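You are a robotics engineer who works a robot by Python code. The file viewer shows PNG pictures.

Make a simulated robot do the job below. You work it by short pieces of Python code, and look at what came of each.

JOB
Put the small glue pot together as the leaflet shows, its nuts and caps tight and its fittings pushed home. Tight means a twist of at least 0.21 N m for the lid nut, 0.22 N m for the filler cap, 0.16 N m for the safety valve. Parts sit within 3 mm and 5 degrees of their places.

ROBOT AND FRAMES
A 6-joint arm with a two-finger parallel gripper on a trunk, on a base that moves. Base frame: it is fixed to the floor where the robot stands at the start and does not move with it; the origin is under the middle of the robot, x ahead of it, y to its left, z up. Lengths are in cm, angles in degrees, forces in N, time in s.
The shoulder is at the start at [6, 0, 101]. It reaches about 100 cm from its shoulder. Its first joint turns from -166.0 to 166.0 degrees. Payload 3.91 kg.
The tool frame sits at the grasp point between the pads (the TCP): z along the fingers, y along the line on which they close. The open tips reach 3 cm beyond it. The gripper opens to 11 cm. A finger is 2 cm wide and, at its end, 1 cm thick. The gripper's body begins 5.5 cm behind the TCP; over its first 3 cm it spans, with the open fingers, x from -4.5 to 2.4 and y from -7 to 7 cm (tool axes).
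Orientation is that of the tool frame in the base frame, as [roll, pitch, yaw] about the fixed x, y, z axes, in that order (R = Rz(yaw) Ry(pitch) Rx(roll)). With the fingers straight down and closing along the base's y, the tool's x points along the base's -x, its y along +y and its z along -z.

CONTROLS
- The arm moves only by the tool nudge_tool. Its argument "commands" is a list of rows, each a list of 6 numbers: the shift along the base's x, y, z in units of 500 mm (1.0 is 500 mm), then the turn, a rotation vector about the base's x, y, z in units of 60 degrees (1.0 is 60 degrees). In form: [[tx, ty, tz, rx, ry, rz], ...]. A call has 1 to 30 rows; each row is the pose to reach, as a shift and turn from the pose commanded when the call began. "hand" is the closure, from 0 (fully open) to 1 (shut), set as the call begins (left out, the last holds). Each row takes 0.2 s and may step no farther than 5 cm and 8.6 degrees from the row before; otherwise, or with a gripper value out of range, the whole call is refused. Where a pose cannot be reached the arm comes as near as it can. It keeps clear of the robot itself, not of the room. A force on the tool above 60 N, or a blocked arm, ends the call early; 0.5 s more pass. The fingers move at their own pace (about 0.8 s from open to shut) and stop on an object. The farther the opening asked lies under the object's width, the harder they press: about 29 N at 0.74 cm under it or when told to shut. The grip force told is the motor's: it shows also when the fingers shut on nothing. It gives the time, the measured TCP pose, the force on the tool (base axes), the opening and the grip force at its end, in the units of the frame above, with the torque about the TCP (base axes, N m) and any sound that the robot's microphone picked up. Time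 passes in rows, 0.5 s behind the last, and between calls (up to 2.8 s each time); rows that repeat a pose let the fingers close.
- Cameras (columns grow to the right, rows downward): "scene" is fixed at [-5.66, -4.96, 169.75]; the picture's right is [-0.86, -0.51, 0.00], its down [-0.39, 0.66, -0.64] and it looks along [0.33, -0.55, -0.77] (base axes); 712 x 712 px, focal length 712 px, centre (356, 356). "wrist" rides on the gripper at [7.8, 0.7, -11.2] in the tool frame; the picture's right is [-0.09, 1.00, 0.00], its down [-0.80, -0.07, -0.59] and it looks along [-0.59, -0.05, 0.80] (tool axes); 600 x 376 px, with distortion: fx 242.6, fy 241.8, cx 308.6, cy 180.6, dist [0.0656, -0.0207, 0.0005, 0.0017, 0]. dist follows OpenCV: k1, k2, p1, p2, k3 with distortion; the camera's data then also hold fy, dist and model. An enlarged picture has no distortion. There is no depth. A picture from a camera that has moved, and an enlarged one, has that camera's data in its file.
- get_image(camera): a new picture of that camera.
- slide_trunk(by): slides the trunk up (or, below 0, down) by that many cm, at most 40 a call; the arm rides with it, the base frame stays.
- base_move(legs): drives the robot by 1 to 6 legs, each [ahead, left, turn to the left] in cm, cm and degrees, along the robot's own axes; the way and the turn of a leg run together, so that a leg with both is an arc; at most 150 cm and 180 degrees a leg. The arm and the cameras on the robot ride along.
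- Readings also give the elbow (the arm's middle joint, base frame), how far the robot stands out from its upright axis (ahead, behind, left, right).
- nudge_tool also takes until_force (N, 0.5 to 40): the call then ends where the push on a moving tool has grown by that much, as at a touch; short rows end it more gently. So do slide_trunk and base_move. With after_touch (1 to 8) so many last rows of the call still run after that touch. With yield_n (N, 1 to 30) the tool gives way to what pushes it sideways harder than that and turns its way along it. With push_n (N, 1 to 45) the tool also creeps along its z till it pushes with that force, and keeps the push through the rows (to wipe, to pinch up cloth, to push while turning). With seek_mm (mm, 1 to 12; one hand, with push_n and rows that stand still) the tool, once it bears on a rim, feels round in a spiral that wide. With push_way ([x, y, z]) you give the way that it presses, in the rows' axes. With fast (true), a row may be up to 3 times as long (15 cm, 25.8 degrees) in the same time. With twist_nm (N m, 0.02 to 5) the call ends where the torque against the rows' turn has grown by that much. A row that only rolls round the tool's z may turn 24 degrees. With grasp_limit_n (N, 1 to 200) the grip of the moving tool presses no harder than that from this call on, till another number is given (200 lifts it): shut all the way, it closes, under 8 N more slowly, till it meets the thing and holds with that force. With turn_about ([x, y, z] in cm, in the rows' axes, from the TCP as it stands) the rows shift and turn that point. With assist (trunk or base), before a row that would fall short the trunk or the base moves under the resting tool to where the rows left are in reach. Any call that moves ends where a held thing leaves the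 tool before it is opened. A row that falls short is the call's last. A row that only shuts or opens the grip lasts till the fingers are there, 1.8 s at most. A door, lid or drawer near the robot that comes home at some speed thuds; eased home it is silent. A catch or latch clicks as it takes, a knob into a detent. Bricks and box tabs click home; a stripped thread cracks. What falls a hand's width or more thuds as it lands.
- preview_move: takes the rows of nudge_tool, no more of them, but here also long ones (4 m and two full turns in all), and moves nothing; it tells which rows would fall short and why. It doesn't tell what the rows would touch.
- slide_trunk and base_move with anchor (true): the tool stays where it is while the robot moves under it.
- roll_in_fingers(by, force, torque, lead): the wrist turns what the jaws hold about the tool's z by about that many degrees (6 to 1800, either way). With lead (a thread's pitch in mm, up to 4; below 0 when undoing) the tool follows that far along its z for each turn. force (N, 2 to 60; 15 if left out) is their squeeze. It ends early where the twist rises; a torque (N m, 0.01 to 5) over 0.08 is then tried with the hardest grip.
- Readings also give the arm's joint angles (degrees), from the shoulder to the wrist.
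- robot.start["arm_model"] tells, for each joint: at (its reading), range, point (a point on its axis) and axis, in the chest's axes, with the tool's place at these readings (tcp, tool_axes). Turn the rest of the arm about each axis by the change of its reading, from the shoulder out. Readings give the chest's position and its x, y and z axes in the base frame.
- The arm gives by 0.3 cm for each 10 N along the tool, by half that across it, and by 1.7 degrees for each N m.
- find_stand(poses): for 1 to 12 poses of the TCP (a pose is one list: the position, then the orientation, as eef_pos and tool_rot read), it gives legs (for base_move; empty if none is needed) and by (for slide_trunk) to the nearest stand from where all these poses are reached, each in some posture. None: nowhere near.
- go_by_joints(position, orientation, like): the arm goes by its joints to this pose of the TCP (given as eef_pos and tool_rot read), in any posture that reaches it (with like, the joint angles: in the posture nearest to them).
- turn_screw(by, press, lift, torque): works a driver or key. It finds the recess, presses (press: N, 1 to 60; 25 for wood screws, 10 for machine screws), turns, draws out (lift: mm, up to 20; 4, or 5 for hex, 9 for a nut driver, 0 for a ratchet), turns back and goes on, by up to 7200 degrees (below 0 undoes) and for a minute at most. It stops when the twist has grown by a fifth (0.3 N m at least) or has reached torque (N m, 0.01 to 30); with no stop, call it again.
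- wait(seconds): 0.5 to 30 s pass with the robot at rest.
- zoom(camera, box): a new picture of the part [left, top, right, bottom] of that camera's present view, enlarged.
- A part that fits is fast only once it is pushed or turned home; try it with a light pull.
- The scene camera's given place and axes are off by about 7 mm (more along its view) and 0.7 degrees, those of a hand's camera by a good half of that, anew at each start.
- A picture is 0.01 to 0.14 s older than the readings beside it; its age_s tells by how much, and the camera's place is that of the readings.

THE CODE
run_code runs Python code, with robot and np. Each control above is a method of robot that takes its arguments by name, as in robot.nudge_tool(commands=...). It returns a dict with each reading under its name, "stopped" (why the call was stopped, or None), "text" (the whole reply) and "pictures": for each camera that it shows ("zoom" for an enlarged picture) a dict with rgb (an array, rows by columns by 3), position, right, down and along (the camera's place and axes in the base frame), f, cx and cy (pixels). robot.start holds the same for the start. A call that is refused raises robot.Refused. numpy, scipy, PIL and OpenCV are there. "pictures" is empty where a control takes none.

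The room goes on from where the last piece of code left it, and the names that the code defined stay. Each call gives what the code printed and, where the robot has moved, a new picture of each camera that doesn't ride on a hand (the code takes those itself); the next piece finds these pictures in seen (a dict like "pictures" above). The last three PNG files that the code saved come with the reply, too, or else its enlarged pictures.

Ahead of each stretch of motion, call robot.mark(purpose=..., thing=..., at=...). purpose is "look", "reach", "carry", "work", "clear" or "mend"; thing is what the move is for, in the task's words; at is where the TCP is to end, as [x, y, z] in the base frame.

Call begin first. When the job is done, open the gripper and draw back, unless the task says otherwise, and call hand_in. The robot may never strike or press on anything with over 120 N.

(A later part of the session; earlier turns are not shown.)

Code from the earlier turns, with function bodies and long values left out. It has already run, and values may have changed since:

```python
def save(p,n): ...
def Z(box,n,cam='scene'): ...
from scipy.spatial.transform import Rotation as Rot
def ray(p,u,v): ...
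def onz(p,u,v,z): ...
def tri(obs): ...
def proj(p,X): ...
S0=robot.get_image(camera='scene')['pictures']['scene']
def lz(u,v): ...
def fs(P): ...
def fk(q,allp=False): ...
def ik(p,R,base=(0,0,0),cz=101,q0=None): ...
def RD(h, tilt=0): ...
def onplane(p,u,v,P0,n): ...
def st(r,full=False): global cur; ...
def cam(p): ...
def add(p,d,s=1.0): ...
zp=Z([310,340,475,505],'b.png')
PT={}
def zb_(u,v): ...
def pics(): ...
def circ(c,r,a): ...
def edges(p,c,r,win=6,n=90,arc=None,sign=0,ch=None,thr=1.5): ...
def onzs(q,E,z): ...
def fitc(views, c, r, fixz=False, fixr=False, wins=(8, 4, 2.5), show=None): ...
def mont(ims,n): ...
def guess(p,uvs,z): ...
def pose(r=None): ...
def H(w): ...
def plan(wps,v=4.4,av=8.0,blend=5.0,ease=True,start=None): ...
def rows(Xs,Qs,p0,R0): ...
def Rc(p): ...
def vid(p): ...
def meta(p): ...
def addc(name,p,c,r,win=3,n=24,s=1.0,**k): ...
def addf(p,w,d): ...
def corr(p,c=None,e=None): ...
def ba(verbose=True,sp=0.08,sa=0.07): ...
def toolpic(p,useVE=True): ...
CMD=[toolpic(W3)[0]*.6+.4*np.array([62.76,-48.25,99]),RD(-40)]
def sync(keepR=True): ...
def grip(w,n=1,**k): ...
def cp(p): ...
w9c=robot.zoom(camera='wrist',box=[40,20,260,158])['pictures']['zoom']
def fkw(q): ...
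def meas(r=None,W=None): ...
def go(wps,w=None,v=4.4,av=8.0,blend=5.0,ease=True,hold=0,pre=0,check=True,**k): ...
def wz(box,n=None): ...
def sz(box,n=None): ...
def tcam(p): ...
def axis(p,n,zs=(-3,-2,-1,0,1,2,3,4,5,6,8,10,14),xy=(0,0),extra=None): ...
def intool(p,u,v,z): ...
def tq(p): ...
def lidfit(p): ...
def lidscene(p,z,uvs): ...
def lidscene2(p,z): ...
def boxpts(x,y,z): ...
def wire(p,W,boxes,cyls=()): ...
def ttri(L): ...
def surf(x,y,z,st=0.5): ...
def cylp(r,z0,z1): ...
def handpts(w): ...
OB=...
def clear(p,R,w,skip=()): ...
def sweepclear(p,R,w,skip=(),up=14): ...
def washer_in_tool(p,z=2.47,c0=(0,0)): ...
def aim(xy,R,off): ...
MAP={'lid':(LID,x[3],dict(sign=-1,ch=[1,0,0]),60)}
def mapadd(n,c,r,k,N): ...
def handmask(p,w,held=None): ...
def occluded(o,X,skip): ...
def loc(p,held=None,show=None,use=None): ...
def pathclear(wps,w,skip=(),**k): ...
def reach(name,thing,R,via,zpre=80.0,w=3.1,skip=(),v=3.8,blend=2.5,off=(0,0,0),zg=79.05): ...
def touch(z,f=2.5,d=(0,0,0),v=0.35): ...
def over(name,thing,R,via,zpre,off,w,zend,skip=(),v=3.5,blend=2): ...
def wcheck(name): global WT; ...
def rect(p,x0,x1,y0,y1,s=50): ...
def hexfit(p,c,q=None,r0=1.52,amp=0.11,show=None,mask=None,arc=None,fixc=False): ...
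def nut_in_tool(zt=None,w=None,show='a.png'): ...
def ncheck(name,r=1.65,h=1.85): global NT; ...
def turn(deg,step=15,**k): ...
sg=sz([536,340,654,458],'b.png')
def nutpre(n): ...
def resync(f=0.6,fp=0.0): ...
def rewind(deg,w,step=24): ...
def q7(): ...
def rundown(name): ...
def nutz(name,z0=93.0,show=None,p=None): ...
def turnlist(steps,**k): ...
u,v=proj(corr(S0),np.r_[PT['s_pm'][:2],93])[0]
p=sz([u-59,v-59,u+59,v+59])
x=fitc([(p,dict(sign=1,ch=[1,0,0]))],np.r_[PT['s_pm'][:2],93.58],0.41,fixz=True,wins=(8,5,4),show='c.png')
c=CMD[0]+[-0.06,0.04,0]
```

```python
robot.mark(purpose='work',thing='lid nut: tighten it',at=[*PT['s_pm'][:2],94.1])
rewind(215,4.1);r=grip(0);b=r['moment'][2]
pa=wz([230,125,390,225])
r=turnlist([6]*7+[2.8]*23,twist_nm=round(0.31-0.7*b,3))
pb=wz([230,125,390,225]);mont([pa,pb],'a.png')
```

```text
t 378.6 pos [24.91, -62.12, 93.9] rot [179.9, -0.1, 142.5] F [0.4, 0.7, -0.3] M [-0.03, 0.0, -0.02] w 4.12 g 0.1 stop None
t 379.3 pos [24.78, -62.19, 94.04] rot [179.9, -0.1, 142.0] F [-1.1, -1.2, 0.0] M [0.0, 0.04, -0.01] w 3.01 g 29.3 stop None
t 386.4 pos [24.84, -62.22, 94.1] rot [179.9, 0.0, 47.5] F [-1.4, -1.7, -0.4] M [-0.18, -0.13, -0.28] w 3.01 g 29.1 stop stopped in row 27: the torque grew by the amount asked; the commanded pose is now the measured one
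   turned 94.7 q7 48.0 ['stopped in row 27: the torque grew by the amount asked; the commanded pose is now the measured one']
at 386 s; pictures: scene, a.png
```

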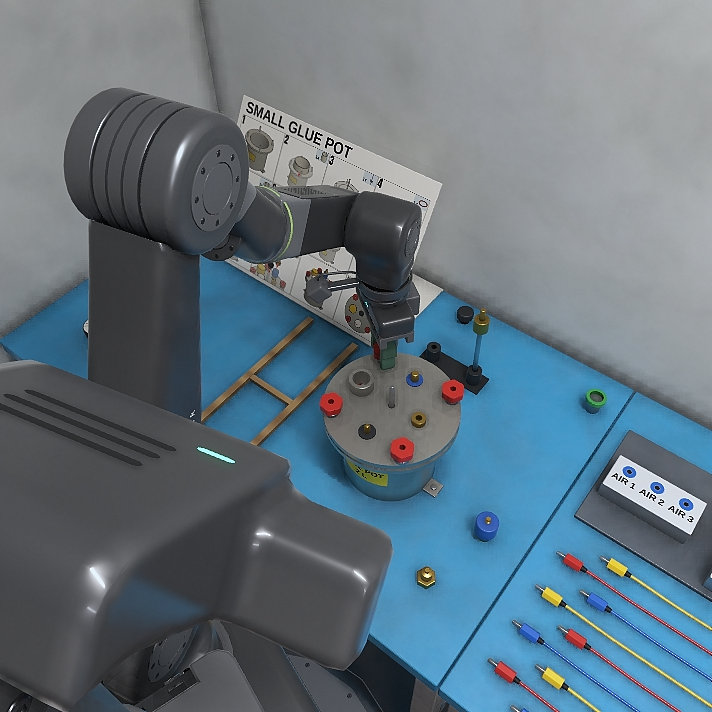

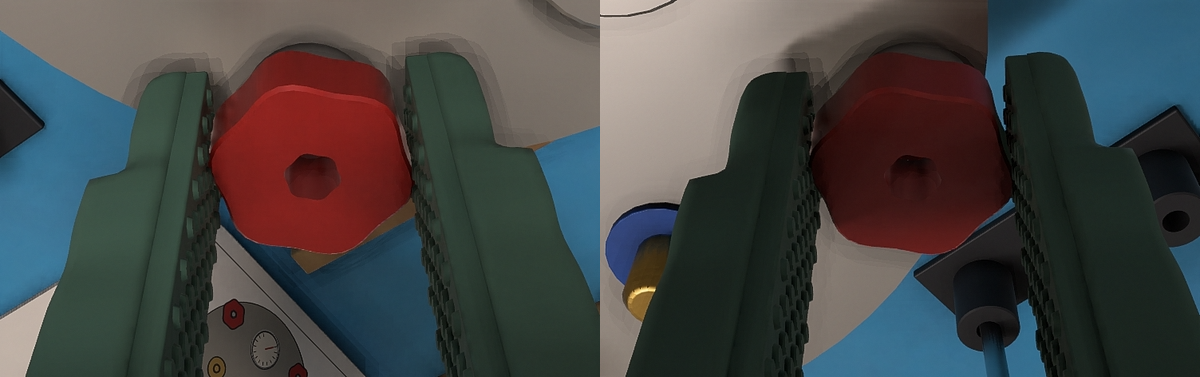

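```python
robot.mark(purpose='clear',thing='lid nut',at=[24.85,-62.2,98])
grip(4.2);resync(0.8,0.6);print(CMD[0],Rot.from_matrix(CMD[1]).as_euler('xyz',degrees=True))
OB['studpm']=(PT['s_pm'][:2],1.6,90,92.75)
PT['dipaxis']=np.array([15.22,-75.82,92.]);R=RD(-97.5);c=CMD[0].copy();ERR=np.array([0.0,-0.05,0])
reach('dipaxis','dip tube',R,lambda T:[(c+[0,0,5.5],RD(-126)),([T[0],T[1],100],RD(-100))],skip=('studpm','dip','diphead'),blend=[1.5,2],v=3.2,zpre=97,w=4.2,zg=92.2)
w40=wz([210,70,410,230]);axis(w40,'a.png');s40=sz([420,270,540,400],'b.png')
```

```text
t 387.2 pos [24.86, -62.26, 94.16] rot [179.9, 0.0, 47.6] F [0.2, 0.9, 0.1] M [0.0, 0.02, -0.02] w 4.23 g 0.0 stop None
[ 24.84 -62.25  94.18] [179.92  -0.    47.56]
clearance ((1.75, 'neck'), 0)
t 389.7 pos [15.12, -75.55, 96.82] rot [179.9, 0.1, 82.6] F [-0.7, -0.5, 0.0] M [0.01, 0.02, -0.03] w 4.23 g 0.1 stop None
   cmd [ 15.22 -75.77  97.  ] meas [ 15.15 -75.59  96.76] err [-0.07  0.18 -0.24] [-0.11 -0.09  0.1 ]
at 390 s; pictures: scene, a.png, b.png
```

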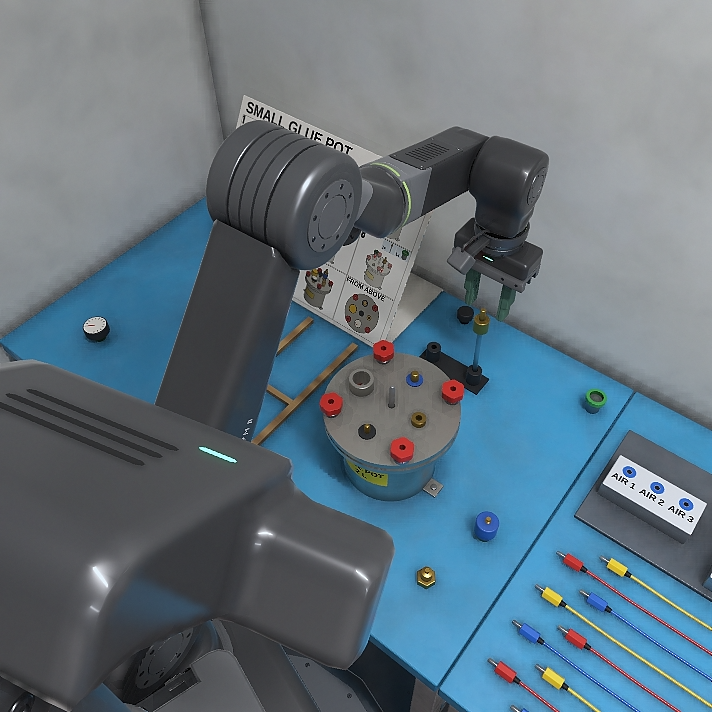

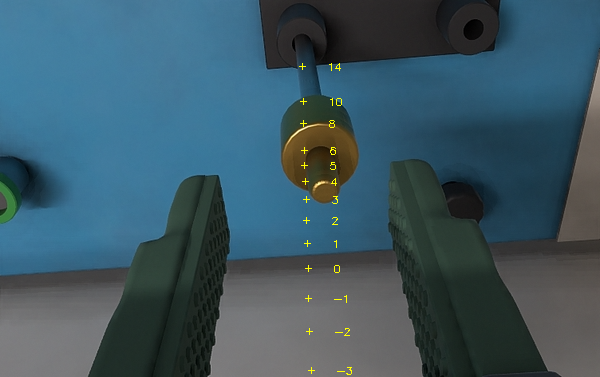

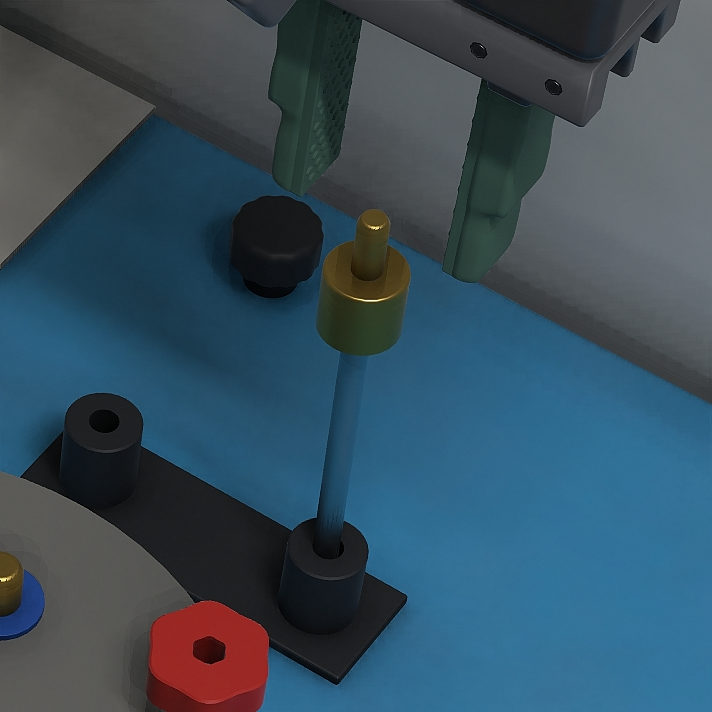

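```python
qs=corr(s40)
for n,uv in dict(stub=(373,219),top=(366,269),bot=(360,322),hole=(327,548)).items():
    print(n,onplane(qs,*uv,np.array([15.4,-75.83,0]),np.array([-0.28,0.96,0])))
print(tri([(qs,366,269),(corr(w40),320,157)]),tri([(qs,373,219),(corr(w40),324,190)]),np.linalg.norm(onz(qs,322,269,91.1)-onz(qs,410,269,91.1))/2)
print(intool(w40,302,45,96.76-79.1),intool(w40,320,157,96.76-91.1))
```

```text
stub [ 15.64 -75.76  93.14]
top [ 15.59 -75.78  91.17]
bot [ 15.49 -75.8   89.02]
hole [ 15.24 -75.88  79.01]
(array([ 15.61, -75.75,  91.16]), [0.02897827651986089, 0.02897827651986982]) (array([ 15.66, -75.77,  93.12]), [0.010724054774467867, 0.010724054774486602]) 1.196868110852229
[-0.18  0.02 17.66] [-0.11  0.45  5.66]
at 390 s; pictures: none, as the robot has not moved
```

```python
go([CMD[0]+[0.05,-0.04,-2],np.r_[CMD[0][:2]+[0.05,-0.04],92.25]],v=1.8,blend=.5)
grip(0)
w41=wz([210,50,410,230]);a=axis(w41,None);DZ=meas()[2]-91.17;print('head top in tool z',DZ)
robot.mark(purpose='carry',thing='dip tube',at=[15.47,-55.2,94.4])
go([CMD[0]+[0,0,5]],v=1.6)
w42=wz([210,50,410,230]);mont([a,axis(w42,None)],'a.png');s42=sz([420,270,540,400],'b.png');w42b=wz([275,65,345,125],'c.png')
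```

```text
t 390.9 pos [15.3, -75.74, 92.15] rot [179.9, 0.1, 82.5] F [-1.2, 0.3, 0.0] M [0.02, -0.01, 0.02] w 4.23 g 0.1 stop None
   cmd [ 15.27 -75.81  92.25] meas [ 15.3  -75.76  92.09] err [ 0.03  0.05 -0.16] [-0.11 -0.09  0.  ]
t 392.1 pos [15.29, -75.72, 92.2] rot [-180.0, -0.2, 82.5] F [-0.2, 0.4, 1.7] M [0.07, 0.07, 0.0] w 2.3 g 28.9 stop None
head top in tool z 0.9623946769752791
t 393.7 pos [15.33, -75.71, 97.15] rot [179.8, 0.0, 82.5] F [-0.1, -0.7, 0.4] M [0.04, 0.02, 0.0] w 2.3 g 29.5 stop None
   cmd [ 15.27 -75.81  97.25] meas [ 15.27 -75.77  97.14] err [ 0.    0.04 -0.11] [-0.03 -0.2   0.  ]
at 394 s; pictures: scene, a.png, b.png, c.png
```

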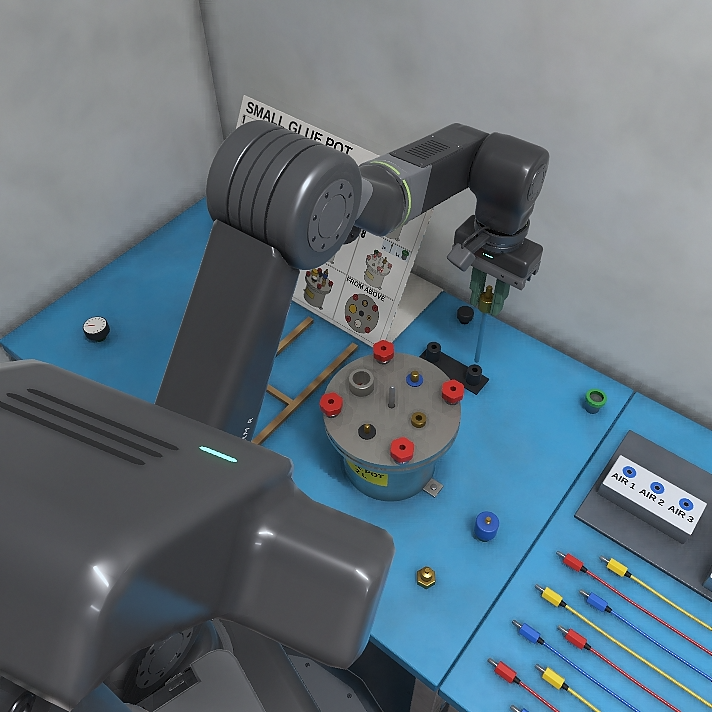

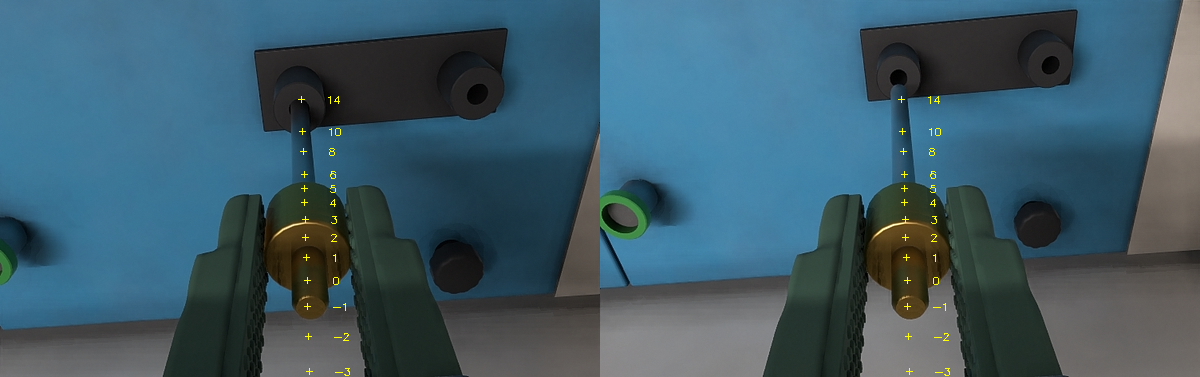

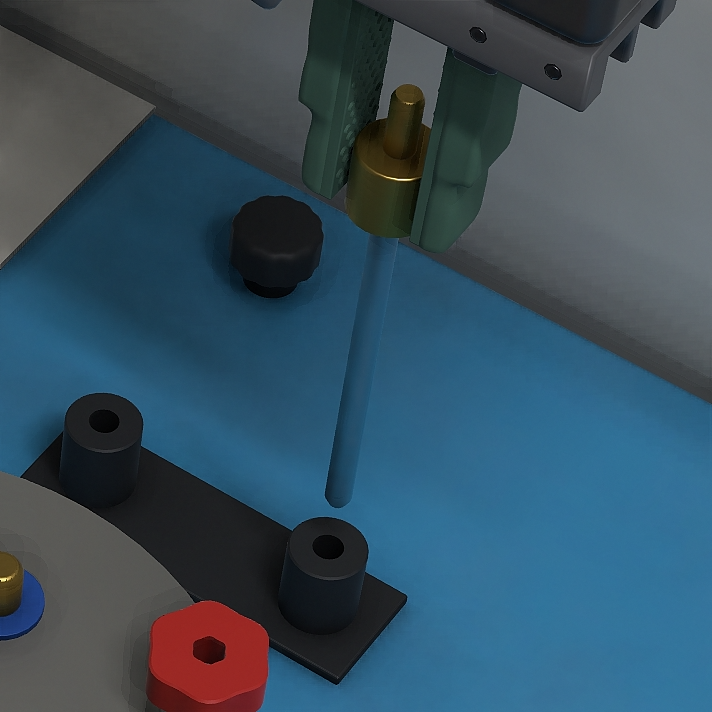

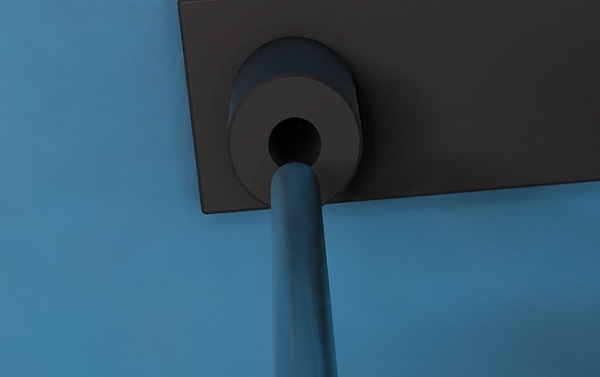

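```python
print(ttri([(s42,w42b,339,494),(w42b,w42b,294.5,186)]),intool(w42b,294.5,186,15.35))
DT=intool(w42b,294.5,186,15.35);del OB['dip'],OB['diphead']
PT['boss']=MAP['boss'][0];R=RD(-97.5);c=CMD[0].copy();ERR=np.array([0.03,-0.02,0])
over('boss','dip tube',R,lambda T:[c+[0,0,14],[T[0],T[1]-3,111.5],[T[0],T[1],110.5]],107.9,DT,2.3,94.4,blend=[4,2,1],v=3.3)
w43=wz([275,55,345,115],'a.png');s43=sz([360,350,478,468],'b.png')
```

```text
(array([-0.06, -0.12, 15.52]), [0.05311940119387026, 0.053119401193877244]) [-0.04 -0.16 15.35]
clearance ((9.61, 'wall'), 0)
t 396.8 pos [15.36, -54.97, 107.86] rot [179.8, 0.0, 82.5] F [-0.9, 0.3, -0.9] M [0.01, 0.0, 0.02] w 2.3 g 29.2 stop None
   cmd [ 15.61 -55.16 107.9 ] meas [ 15.47 -55.03 107.79] err [-0.14  0.13 -0.11] [-0.03 -0.2   0.  ]
at 397 s; pictures: scene, a.png, b.png
```

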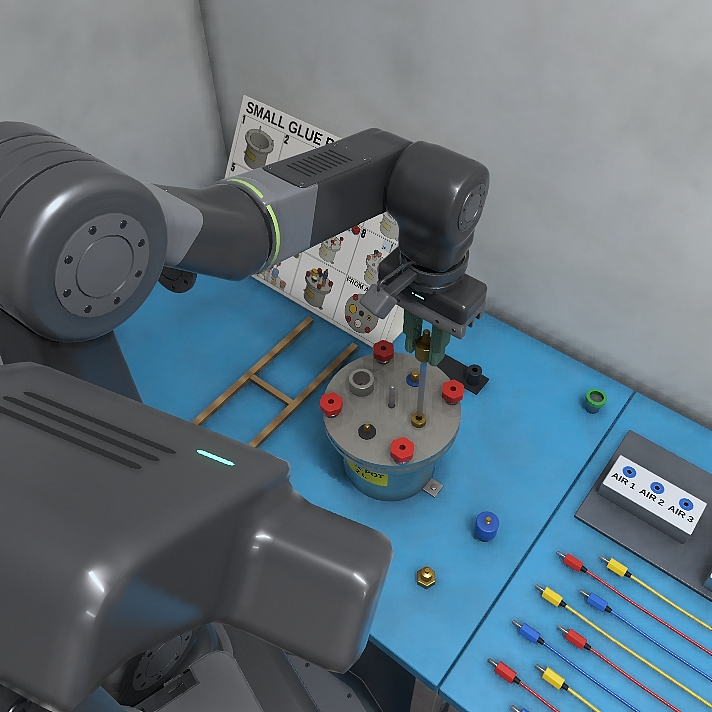

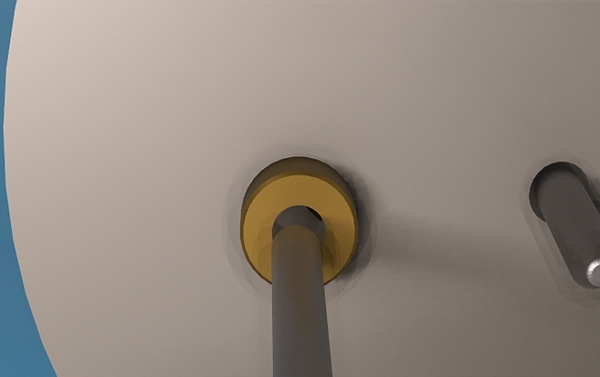

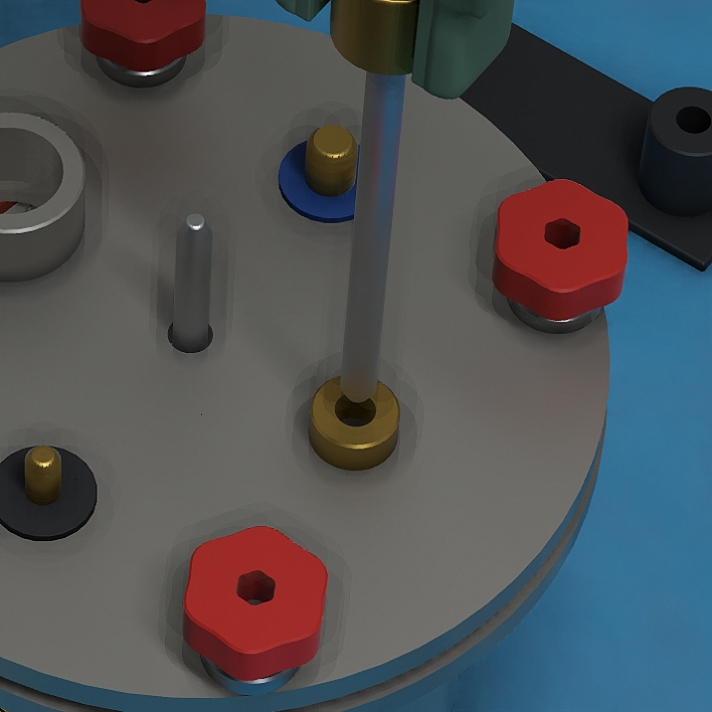

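```python
a=intool(w43,299,249,15.4);b=intool(w43,298,231,16.56);print(a,b,'hole-tip',CMD[1]@(b-a))
print('scene hole-tip',onz(corr(s43),355.5,410,91.23)-onz(corr(s43),360,383,92.39))
print('head', intool(w42,308.5,256,0.97))
```

```text
[-0.07 -0.09 15.4 ] [-0.12 -0.1  16.56] hole-tip [-0.02 -0.05 -1.16]
scene hole-tip [ 0.07 -0.06 -1.16]
head [0.07 0.06 0.97]
at 397 s; pictures: none, as the robot has not moved
```

```python
c=CMD[0].copy()
go([c+[0.02,-0.04,-0.4],np.r_[c[:2]+[-0.1,-0.12],93.9]],v=0.9,blend=.1,ease=False,until_force=5)
w44=wz([230,110,390,230],'a.png');s44=sz([360,350,478,468],'b.png')
```

```text
t 403.0 pos [15.46, -54.98, 94.46] rot [179.9, 0.4, 82.4] F [-3.5, 1.5, -2.0] M [-0.04, 0.09, -0.01] w 2.25 g 28.4 stop stopped in row 16: the force on the tool changed by as much as was asked; the commanded pose now lies on the row's line, as far along as the tool got
   cmd [ 15.51 -55.27  94.49] meas [ 15.45 -55.09  94.49] err [-0.06  0.19 -0.  ] [-0.41 -0.05 -0.1 ]
at 403 s; pictures: scene, a.png, b.png
```

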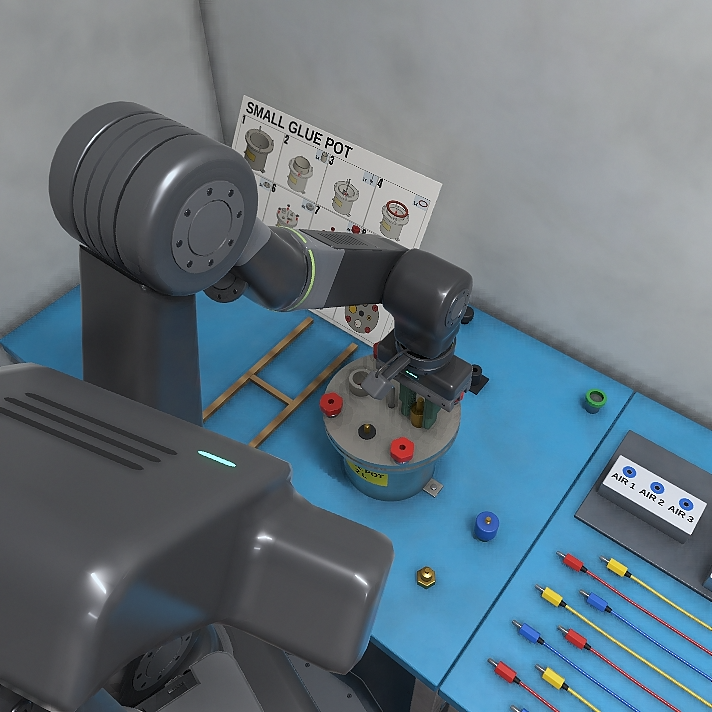

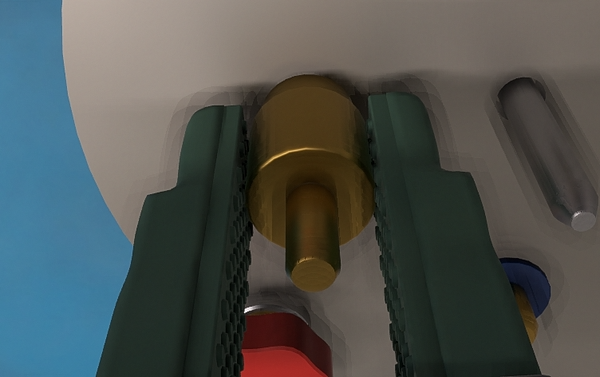

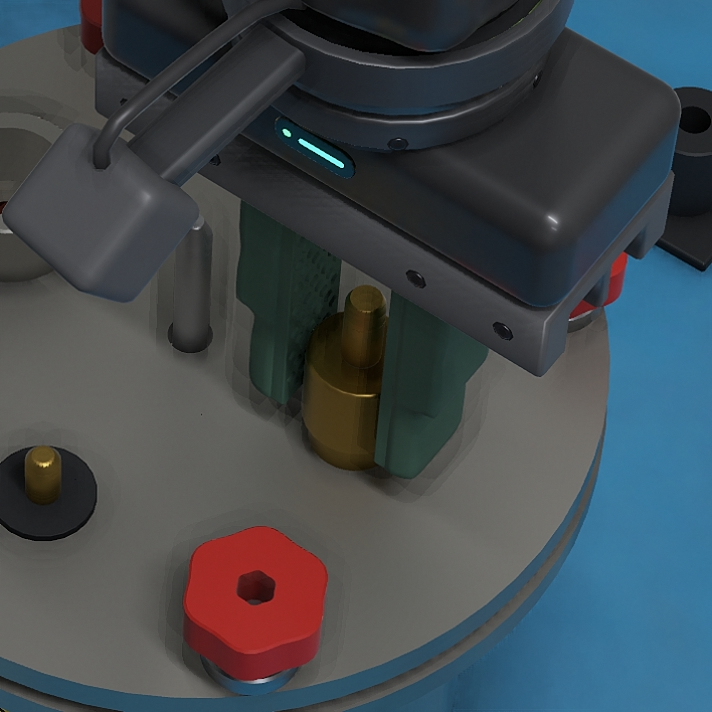

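```python
def zonaxis(p,u,v,xy):
    o,d=ray(corr(p),u,v);t=((np.array(xy)[:2]-o[:2])@d[:2])/(d[:2]@d[:2]);X=o+t*d;return round(X[2],3),np.round(X[:2]-np.array(xy)[:2],2)
print(zonaxis(s44,365,297,PT['boss']))
robot.mark(purpose='work',thing='dip tube: press it home',at=[15.47,-55.2,94.3])
def extra(r):
    known=('time','eef_pos','tool_rot','ft_force','moment','gripper_width','grasp_force','joint angles','elbow','joints allow','trunk travel','robot x','stands out','chest')
    print('   ',[l for l in r['text'].split('\n') if not l.startswith(known)])
r=robot.nudge_tool(commands=[[0]*6]*8,push_n=20);st(r);extra(r)
s45=sz([360,350,478,468]);mont([s44['rgb'][200:520,230:500],s45['rgb'][200:520,230:500]],'b.png');w45=wz([230,110,390,230]);mont([w44,w45],'a.png');print(meas())
```

```text
(np.float64(95.45), array([0.03, 0.01]))
t 404.7 pos [15.47, -54.98, 94.46] rot [-180.0, 0.4, 82.6] F [-6.0, 3.6, 20.3] M [0.14, 0.13, -0.01] w 2.25 g 28.6 stop None
    ['mean force: [-3.92, 2.58, 17.24]']
[ 15.46 -55.08  94.48]
at 405 s; pictures: scene, b.png, a.png
```

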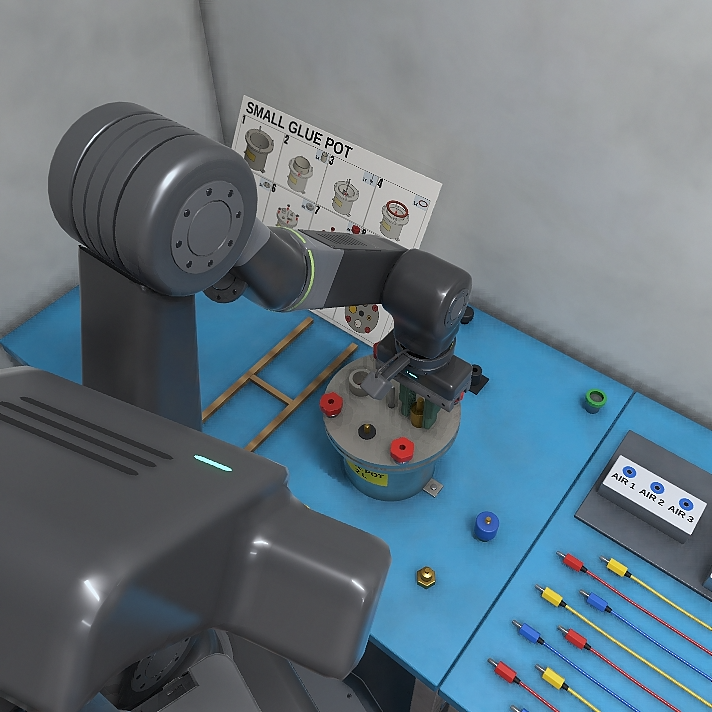

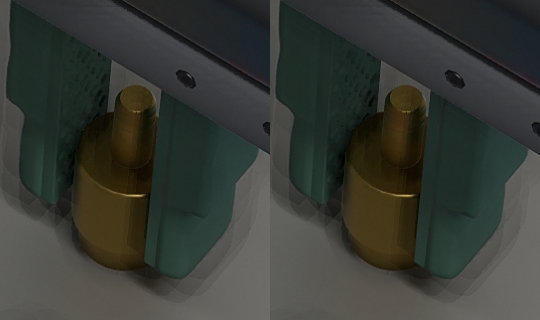

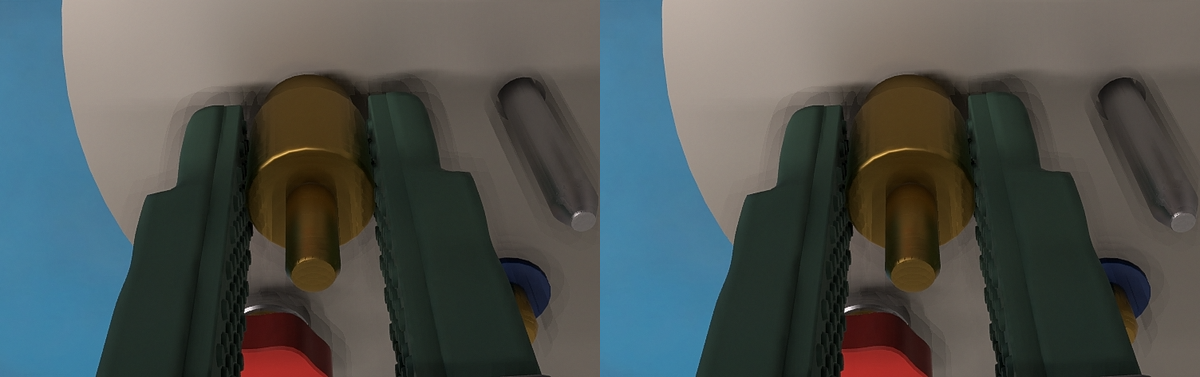

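```python
CMD[0][2]=94.48-0.61
go([CMD[0]+[0,0,0.72]],v=.3,ease=False,hold=1)
s46=sz([360,350,478,468]);mont([s44['rgb'][200:520,230:500],s46['rgb'][200:520,230:500]],'b.png')
```

```text
t 405.6 pos [15.46, -54.98, 94.46] rot [-180.0, 0.4, 82.6] F [-4.5, 0.7, -0.1] M [-0.05, 0.16, 0.02] w 2.25 g 29.2 stop None
   cmd [ 15.51 -55.27  94.59] meas [ 15.45 -55.08  94.48] err [-0.06  0.19 -0.11] [-0.4   0.05  0.1 ]
at 406 s; pictures: scene, b.png
```

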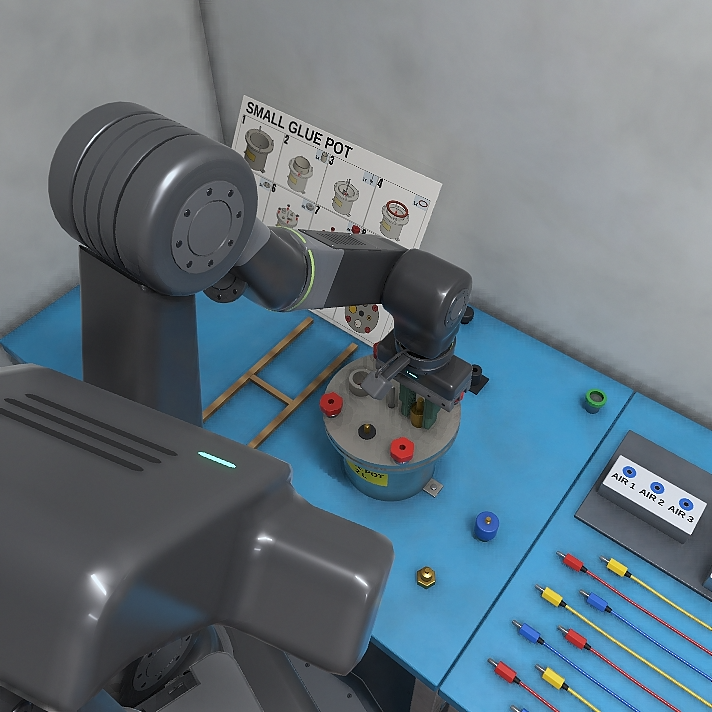

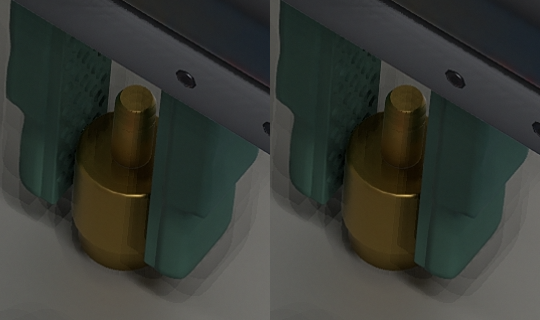

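```python
go([CMD[0]+[0,0,0.2]],v=.2,ease=False,hold=1)
s46=sz([360,350,478,468]);mont([s44['rgb'][200:520,230:500],s46['rgb'][200:520,230:500]],'b.png')
```

```text
t 406.3 pos [15.47, -54.98, 94.46] rot [-180.0, 0.4, 82.6] F [-7.0, 1.6, -4.4] M [-0.04, 0.18, 0.03] w 2.25 g 28.9 stop None
   cmd [ 15.51 -55.27  94.79] meas [ 15.46 -55.08  94.48] err [-0.05  0.19 -0.31] [-0.4   0.05  0.1 ]
at 406 s; pictures: scene, b.png
```

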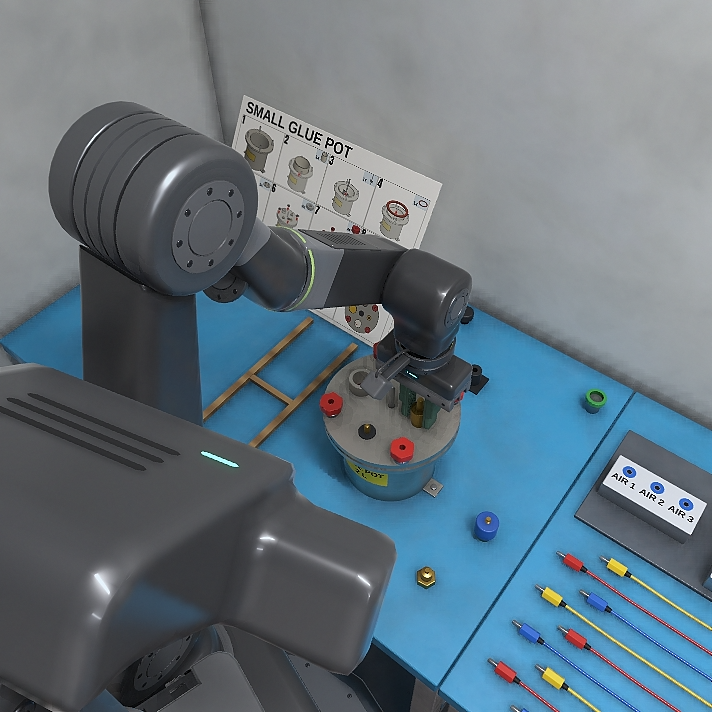

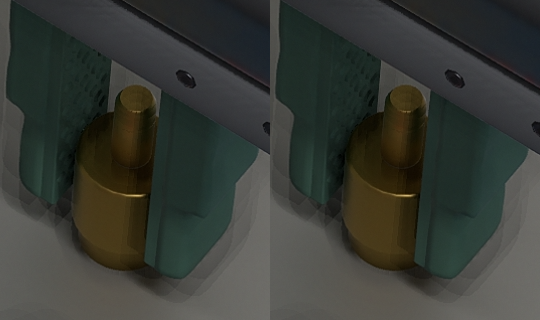

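```python
G=[-1,2,-1]
So=fitc([(sg,dict(sign=-1,ch=[0,1,-1],arc=(180,360))),(w9c,dict(sign=-1,ch=[0,1,-1],arc=(110,290)))],PT['strtop'],1.55,wins=(8,4,3))
Si=fitc([(sg,dict(sign=1,ch=[0,1,0])),(w9c,dict(sign=1,ch=[0,1,-1]))],So[:3],1.05,wins=(8,4,3),show='a.png')
qs=corr(sg)
for zb in (78.4,78.5,78.6,78.7): print(zb,proj(qs,circ([So[0],So[1],zb],So[3],np.radians([92])))[0])
print(proj(qs,circ([So[0],So[1],76.1],1.15,np.radians([0,92,180]))))
PT['strtop']=(So[:3]+Si[:3])/2
robot.mark(purpose='clear',thing='dip tube',at=[15.47,-55.2,100])
grip(3.2);CMD[0][2]=meas()[2]+0.05
OB['boss']=(PT['boss'][:2],1.2,90,93.45);OB['dipstub']=(PT['boss'][:2],.45,90,95.45)
R=RD(-97.5);c=CMD[0].copy();ERR=np.array([0.0,0.0,0])
reach('strtop','strainer',R,lambda T:[c+[0,0,6],[3,-69,99],[T[0],T[1]+.5,90]],skip=('boss','dipstub','strainer'),blend=[1.5,8,3],v=3.8,zpre=84,w=3.2,zg=81.7)
w47=wz([230,80,390,190]);axis(w47,'b.png',zs=(4.8,))
```

```text
circle [-3.551, -80.309, 79.328, 1.584] n [90, 90] med 0.25
circle [-3.549, -80.311, 79.374, 1.094] n [90, 90] med 0.25
78.4 [339.33 407.27]
78.5 [340.27 405.04]
78.6 [341.22 402.8 ]
78.7 [342.16 400.56]
[[293.85 396.65]
 [322.87 445.9 ]
 [377.94 432.3 ]]
t 408.0 pos [15.48, -54.99, 94.47] rot [180.0, 0.2, 82.6] F [0.2, 0.5, -0.2] M [0.01, -0.01, 0.0] w 3.18 g 0.0 stop None
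clearance ((1.2, 'shaft'), 0)
t 411.2 pos [-3.33, -80.22, 84.27] rot [180.0, 0.2, 82.6] F [0.6, 0.3, -0.5] M [0.0, -0.02, 0.03] w 3.18 g 0.1 stop None
   cmd [ -3.55 -80.31  84.  ] meas [ -3.35 -80.24  84.19] err [0.2  0.07 0.19] [-0.2   0.03  0.1 ]
at 411 s; pictures: scene, a.png, b.png
```

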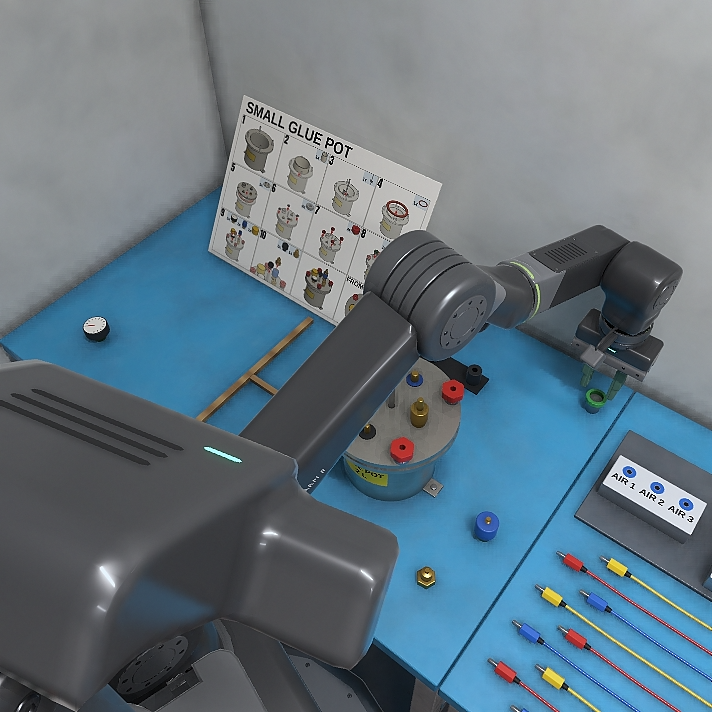

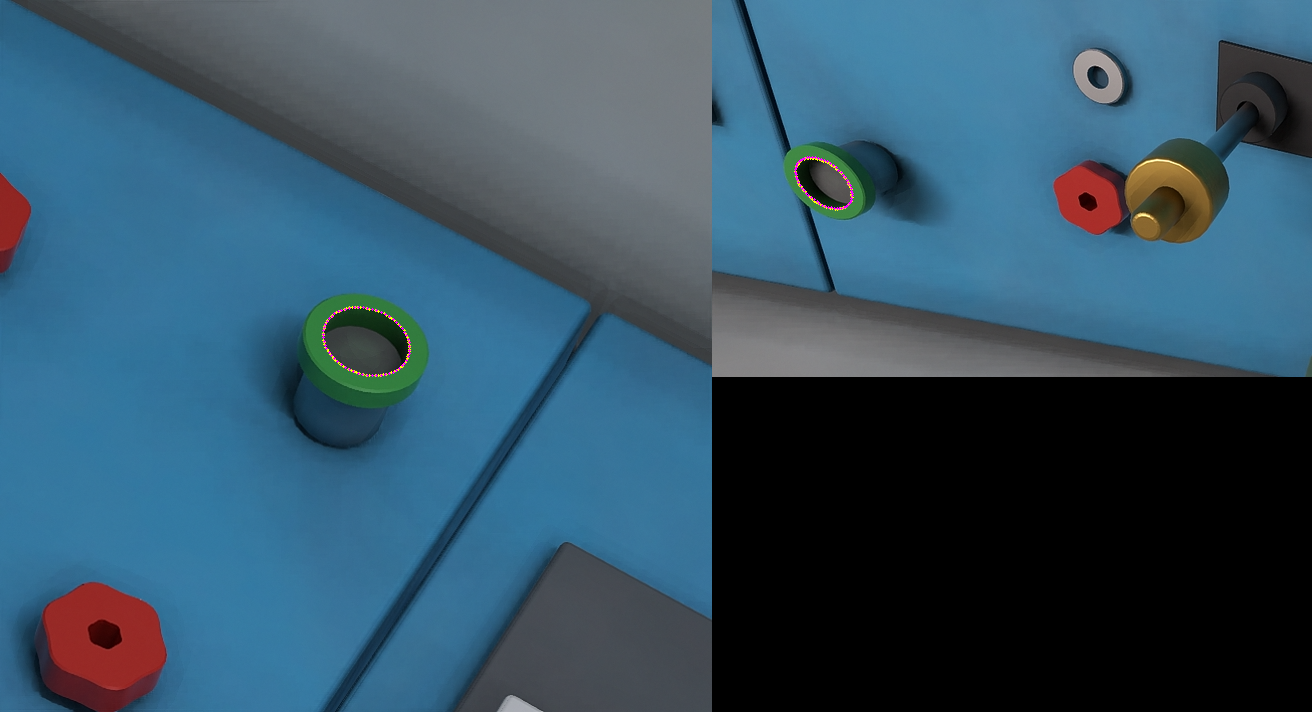

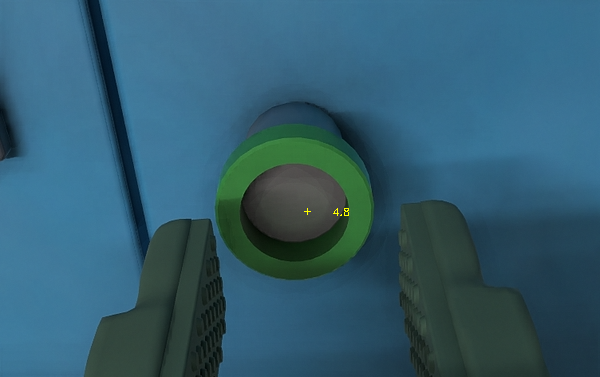

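```python
def circ_in_tool(p,z,r,c0=(0,0),wins=(22,10,4,3),fixz=True,show=None,**k):
    q=tq(p);c=CMD[0]+CMD[1]@[c0[0],c0[1],z]
    x=fitc([(q,k)],c,r,fixz=fixz,fixr=not fixz,wins=wins,show=show);return CMD[1].T@(x[:3]-CMD[0]),x[3]
t,rr=circ_in_tool(w47,84.19-79.37,1.094,sign=1,ch=[0,1,-1]);print(t,rr);d=CMD[1]@t*[1,1,0]*0.75
go([CMD[0]+d+[0,0,-1],np.r_[(CMD[0]+d)[:2],81.6]],v=1.0,blend=.4,w=4.3,pre=1)
w48=wz([230,110,390,220]);print(circ_in_tool(w48,meas()[2]-79.37,1.094,sign=1,ch=[0,1,-1]),circ_in_tool(w48,meas()[2]-79.37,1.094,sign=1,ch=[0,1,-1],fixz=False,show='a.png'))
```

```text
circle [-3.812, -80.336, 79.18, 1.086] n [90] med 0.02
[-0.06 -0.26  4.82] 1.085610687298284
t 413.2 pos [-3.54, -79.98, 81.64] rot [180.0, 0.2, 82.6] F [-0.8, 0.2, -0.4] M [-0.01, 0.02, 0.04] w 4.28 g 0.0 stop None
   cmd [ -3.75 -80.33  81.6 ] meas [ -3.57 -80.07  81.64] err [0.18 0.26 0.04] [-0.2   0.03  0.1 ]
circle [-3.807, -80.511, 79.331, 1.082] n [90] med 0.02
circle [-3.823, -80.596, 79.194, 1.094] n [90] med 0.02
(array([-0.19, -0.04,  2.27]), np.float64(1.0820390753301152)) (array([-0.27, -0.04,  2.41]), np.float64(1.093999999720606))
at 413 s; pictures: scene, a.png
```

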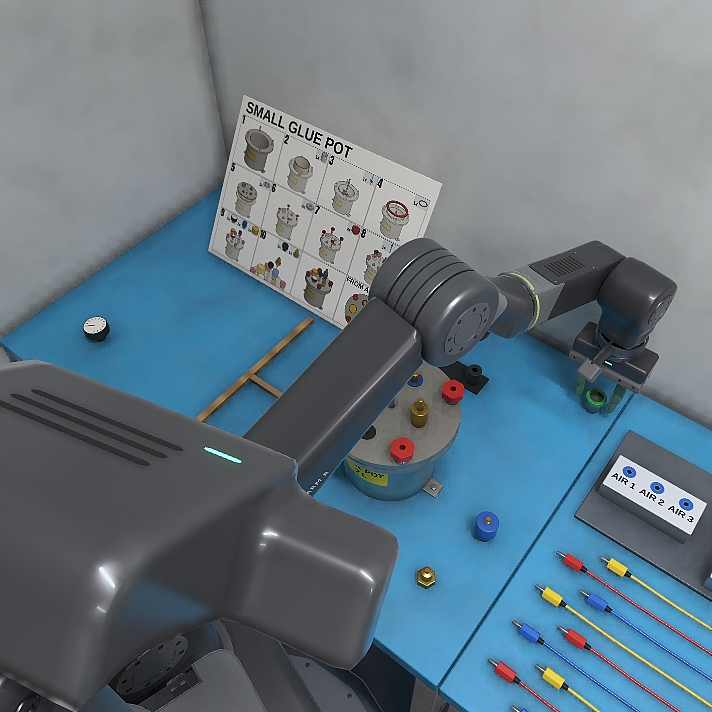

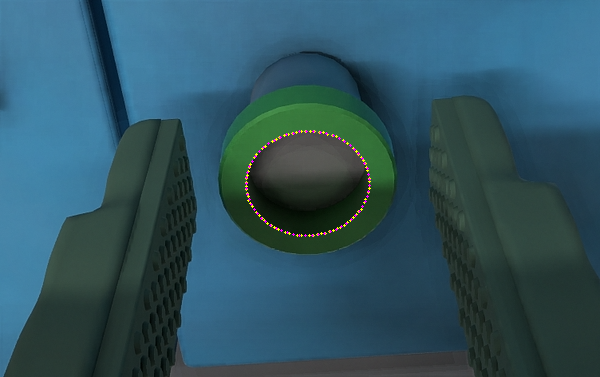

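```python
grip(0)
w48=wz([230,110,390,220]);ST,rr=circ_in_tool(w48,2.35,1.09,sign=1,ch=[0,1,-1]);print(ST,rr);del OB['strainer']
PT['neck']=MAP['neck'][0];c=CMD[0].copy();ERR=np.array([0.1,0.08,0])
over('neck','strainer',R,lambda T:[c+[0.5,1,12],[12,-68,103],[T[0],T[1],102.5]],98.7,ST,3.1,95.3,blend=[4,8,2],v=3.8)
def held_check(tool_pt,target,held,rad=None):
    p=wz([110,0,510,251]);tp,Rt,q=loc(p,held,'b.png');wp=tp+Rt@tool_pt;print('part-target',wp-target);return wp-target,tp,Rt
w49=wz([230,100,390,220],'a.png');ST,rr=circ_in_tool(w49,2.35,1.09,c0=ST[:2],sign=1,ch=[0,1,-1]);print(ST,rr)
e,tp,Rt=held_check(ST+[0,0,3.27],PT['neck'],[(1.65,2.3,3.1,ST[0]),(1.2,3,5.7,ST[0])])
s49=sz([305,300,423,418],'c.png')
```

```text
t 414.2 pos [-3.56, -79.93, 81.67] rot [179.9, 0.1, 82.6] F [0.2, 0.2, 0.0] M [0.0, 0.01, 0.01] w 3.09 g 28.9 stop None
circle [-3.773, -80.654, 79.25, 1.092] n [90] med 0.25
[-0.33  0.02  2.35] 1.092317402132405
clearance ((2.41, 'shaft'), 15)
t 417.9 pos [25.03, -55.8, 98.67] rot [179.8, 0.1, 82.6] F [0.0, 0.4, 0.0] M [-0.02, 0.01, -0.03] w 3.09 g 28.7 stop None
   cmd [ 25.01 -56.21  98.7 ] meas [ 25.02 -55.84  98.69] err [ 0.01  0.37 -0.01] [-0.13 -0.19  0.1 ]
circle [24.983, -56.533, 96.35, 1.09] n [90] med 0.22
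[-0.33  0.02  2.35] 1.089813293289149
loc [ 25.2  -55.95  98.65] rot [ 0.01 -0.01  0.  ] vs meas [ 0.18 -0.11 -0.04] {'lid': 42, 'black': 40} med 0.015
part-target [0.1  0.16 0.8 ]
at 418 s; pictures: scene, a.png, b.png, c.png
```

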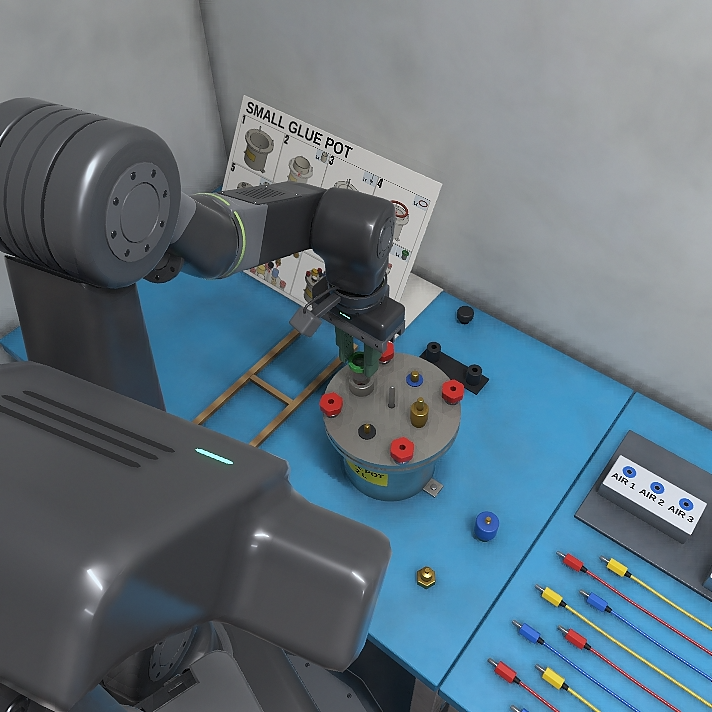

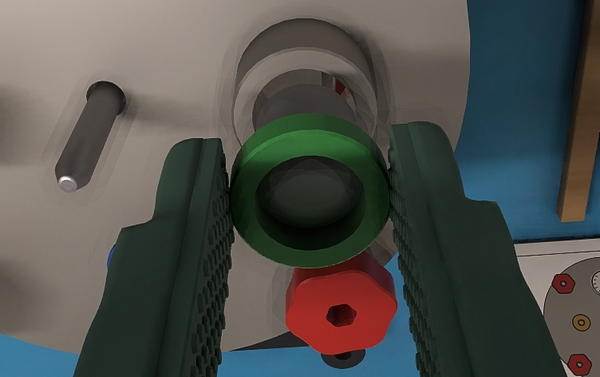

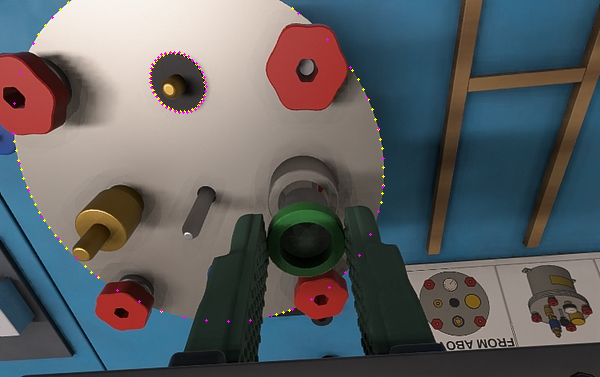

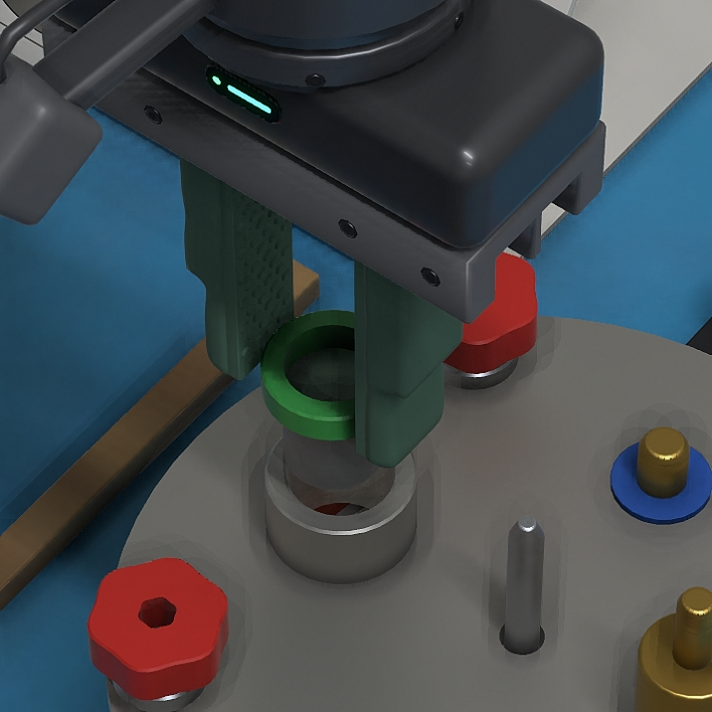

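```python
b=intool(w49,304,83.5,5.62)-[1.15,0,0];print(b,'bottom-neck',tp+Rt@b-PT['neck'])
x=fitc([(s49,dict(sign=1,ch=[0,1,0],arc=(20,200)))],tp+Rt@ST,1.09,fixz=True,fixr=True,wins=(10,5,3));print('scene top-neck',x[:3]-PT['neck'])
x=fitc([(s49,dict(arc=(50,190)))],tp+Rt@b,1.15,fixz=True,fixr=True,wins=(5,3),show='a.png');print('scene bottom-neck',x[:3]-PT['neck'])
```

```text
[-0.4   0.01  5.62] bottom-neck [0.09 0.09 0.8 ]
circle [25.168, -56.283, 96.297, 1.09] n [60] med 0.28
scene top-neck [0.09 0.17 4.07]
circle [25.236, -56.401, 93.027, 1.15] n [86] med 0.31
scene bottom-neck [0.15 0.05 0.8 ]
at 418 s; pictures: a.png
```

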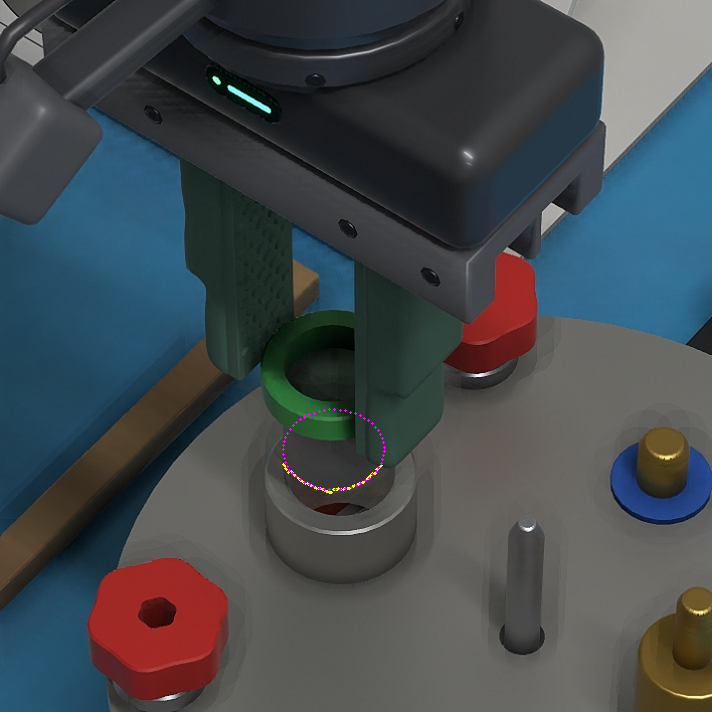

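```python
touch(94.8,f=4,v=.45,d=(-0.08,-0.07,0))
w49=wz([230,100,390,220],'a.png');s49=sz([305,300,423,418],'c.png')
```

```text
t 420.3 pos [25.08, -56.07, 95.42] rot [179.8, 0.2, 82.6] F [-0.8, 0.1, 1.8] M [-0.02, -0.02, 0.02] w 3.08 g 29.2 stop stopped in row 9: the force on the tool changed by as much as was asked; the commanded pose now lies on the row's line, as far along as the tool got
   cmd [ 24.93 -56.28  95.36] meas [ 25.03 -56.06  95.36] err [ 0.1   0.22 -0.  ] [-0.22 -0.17  0.1 ]
at 420 s; pictures: scene, a.png, c.png
```

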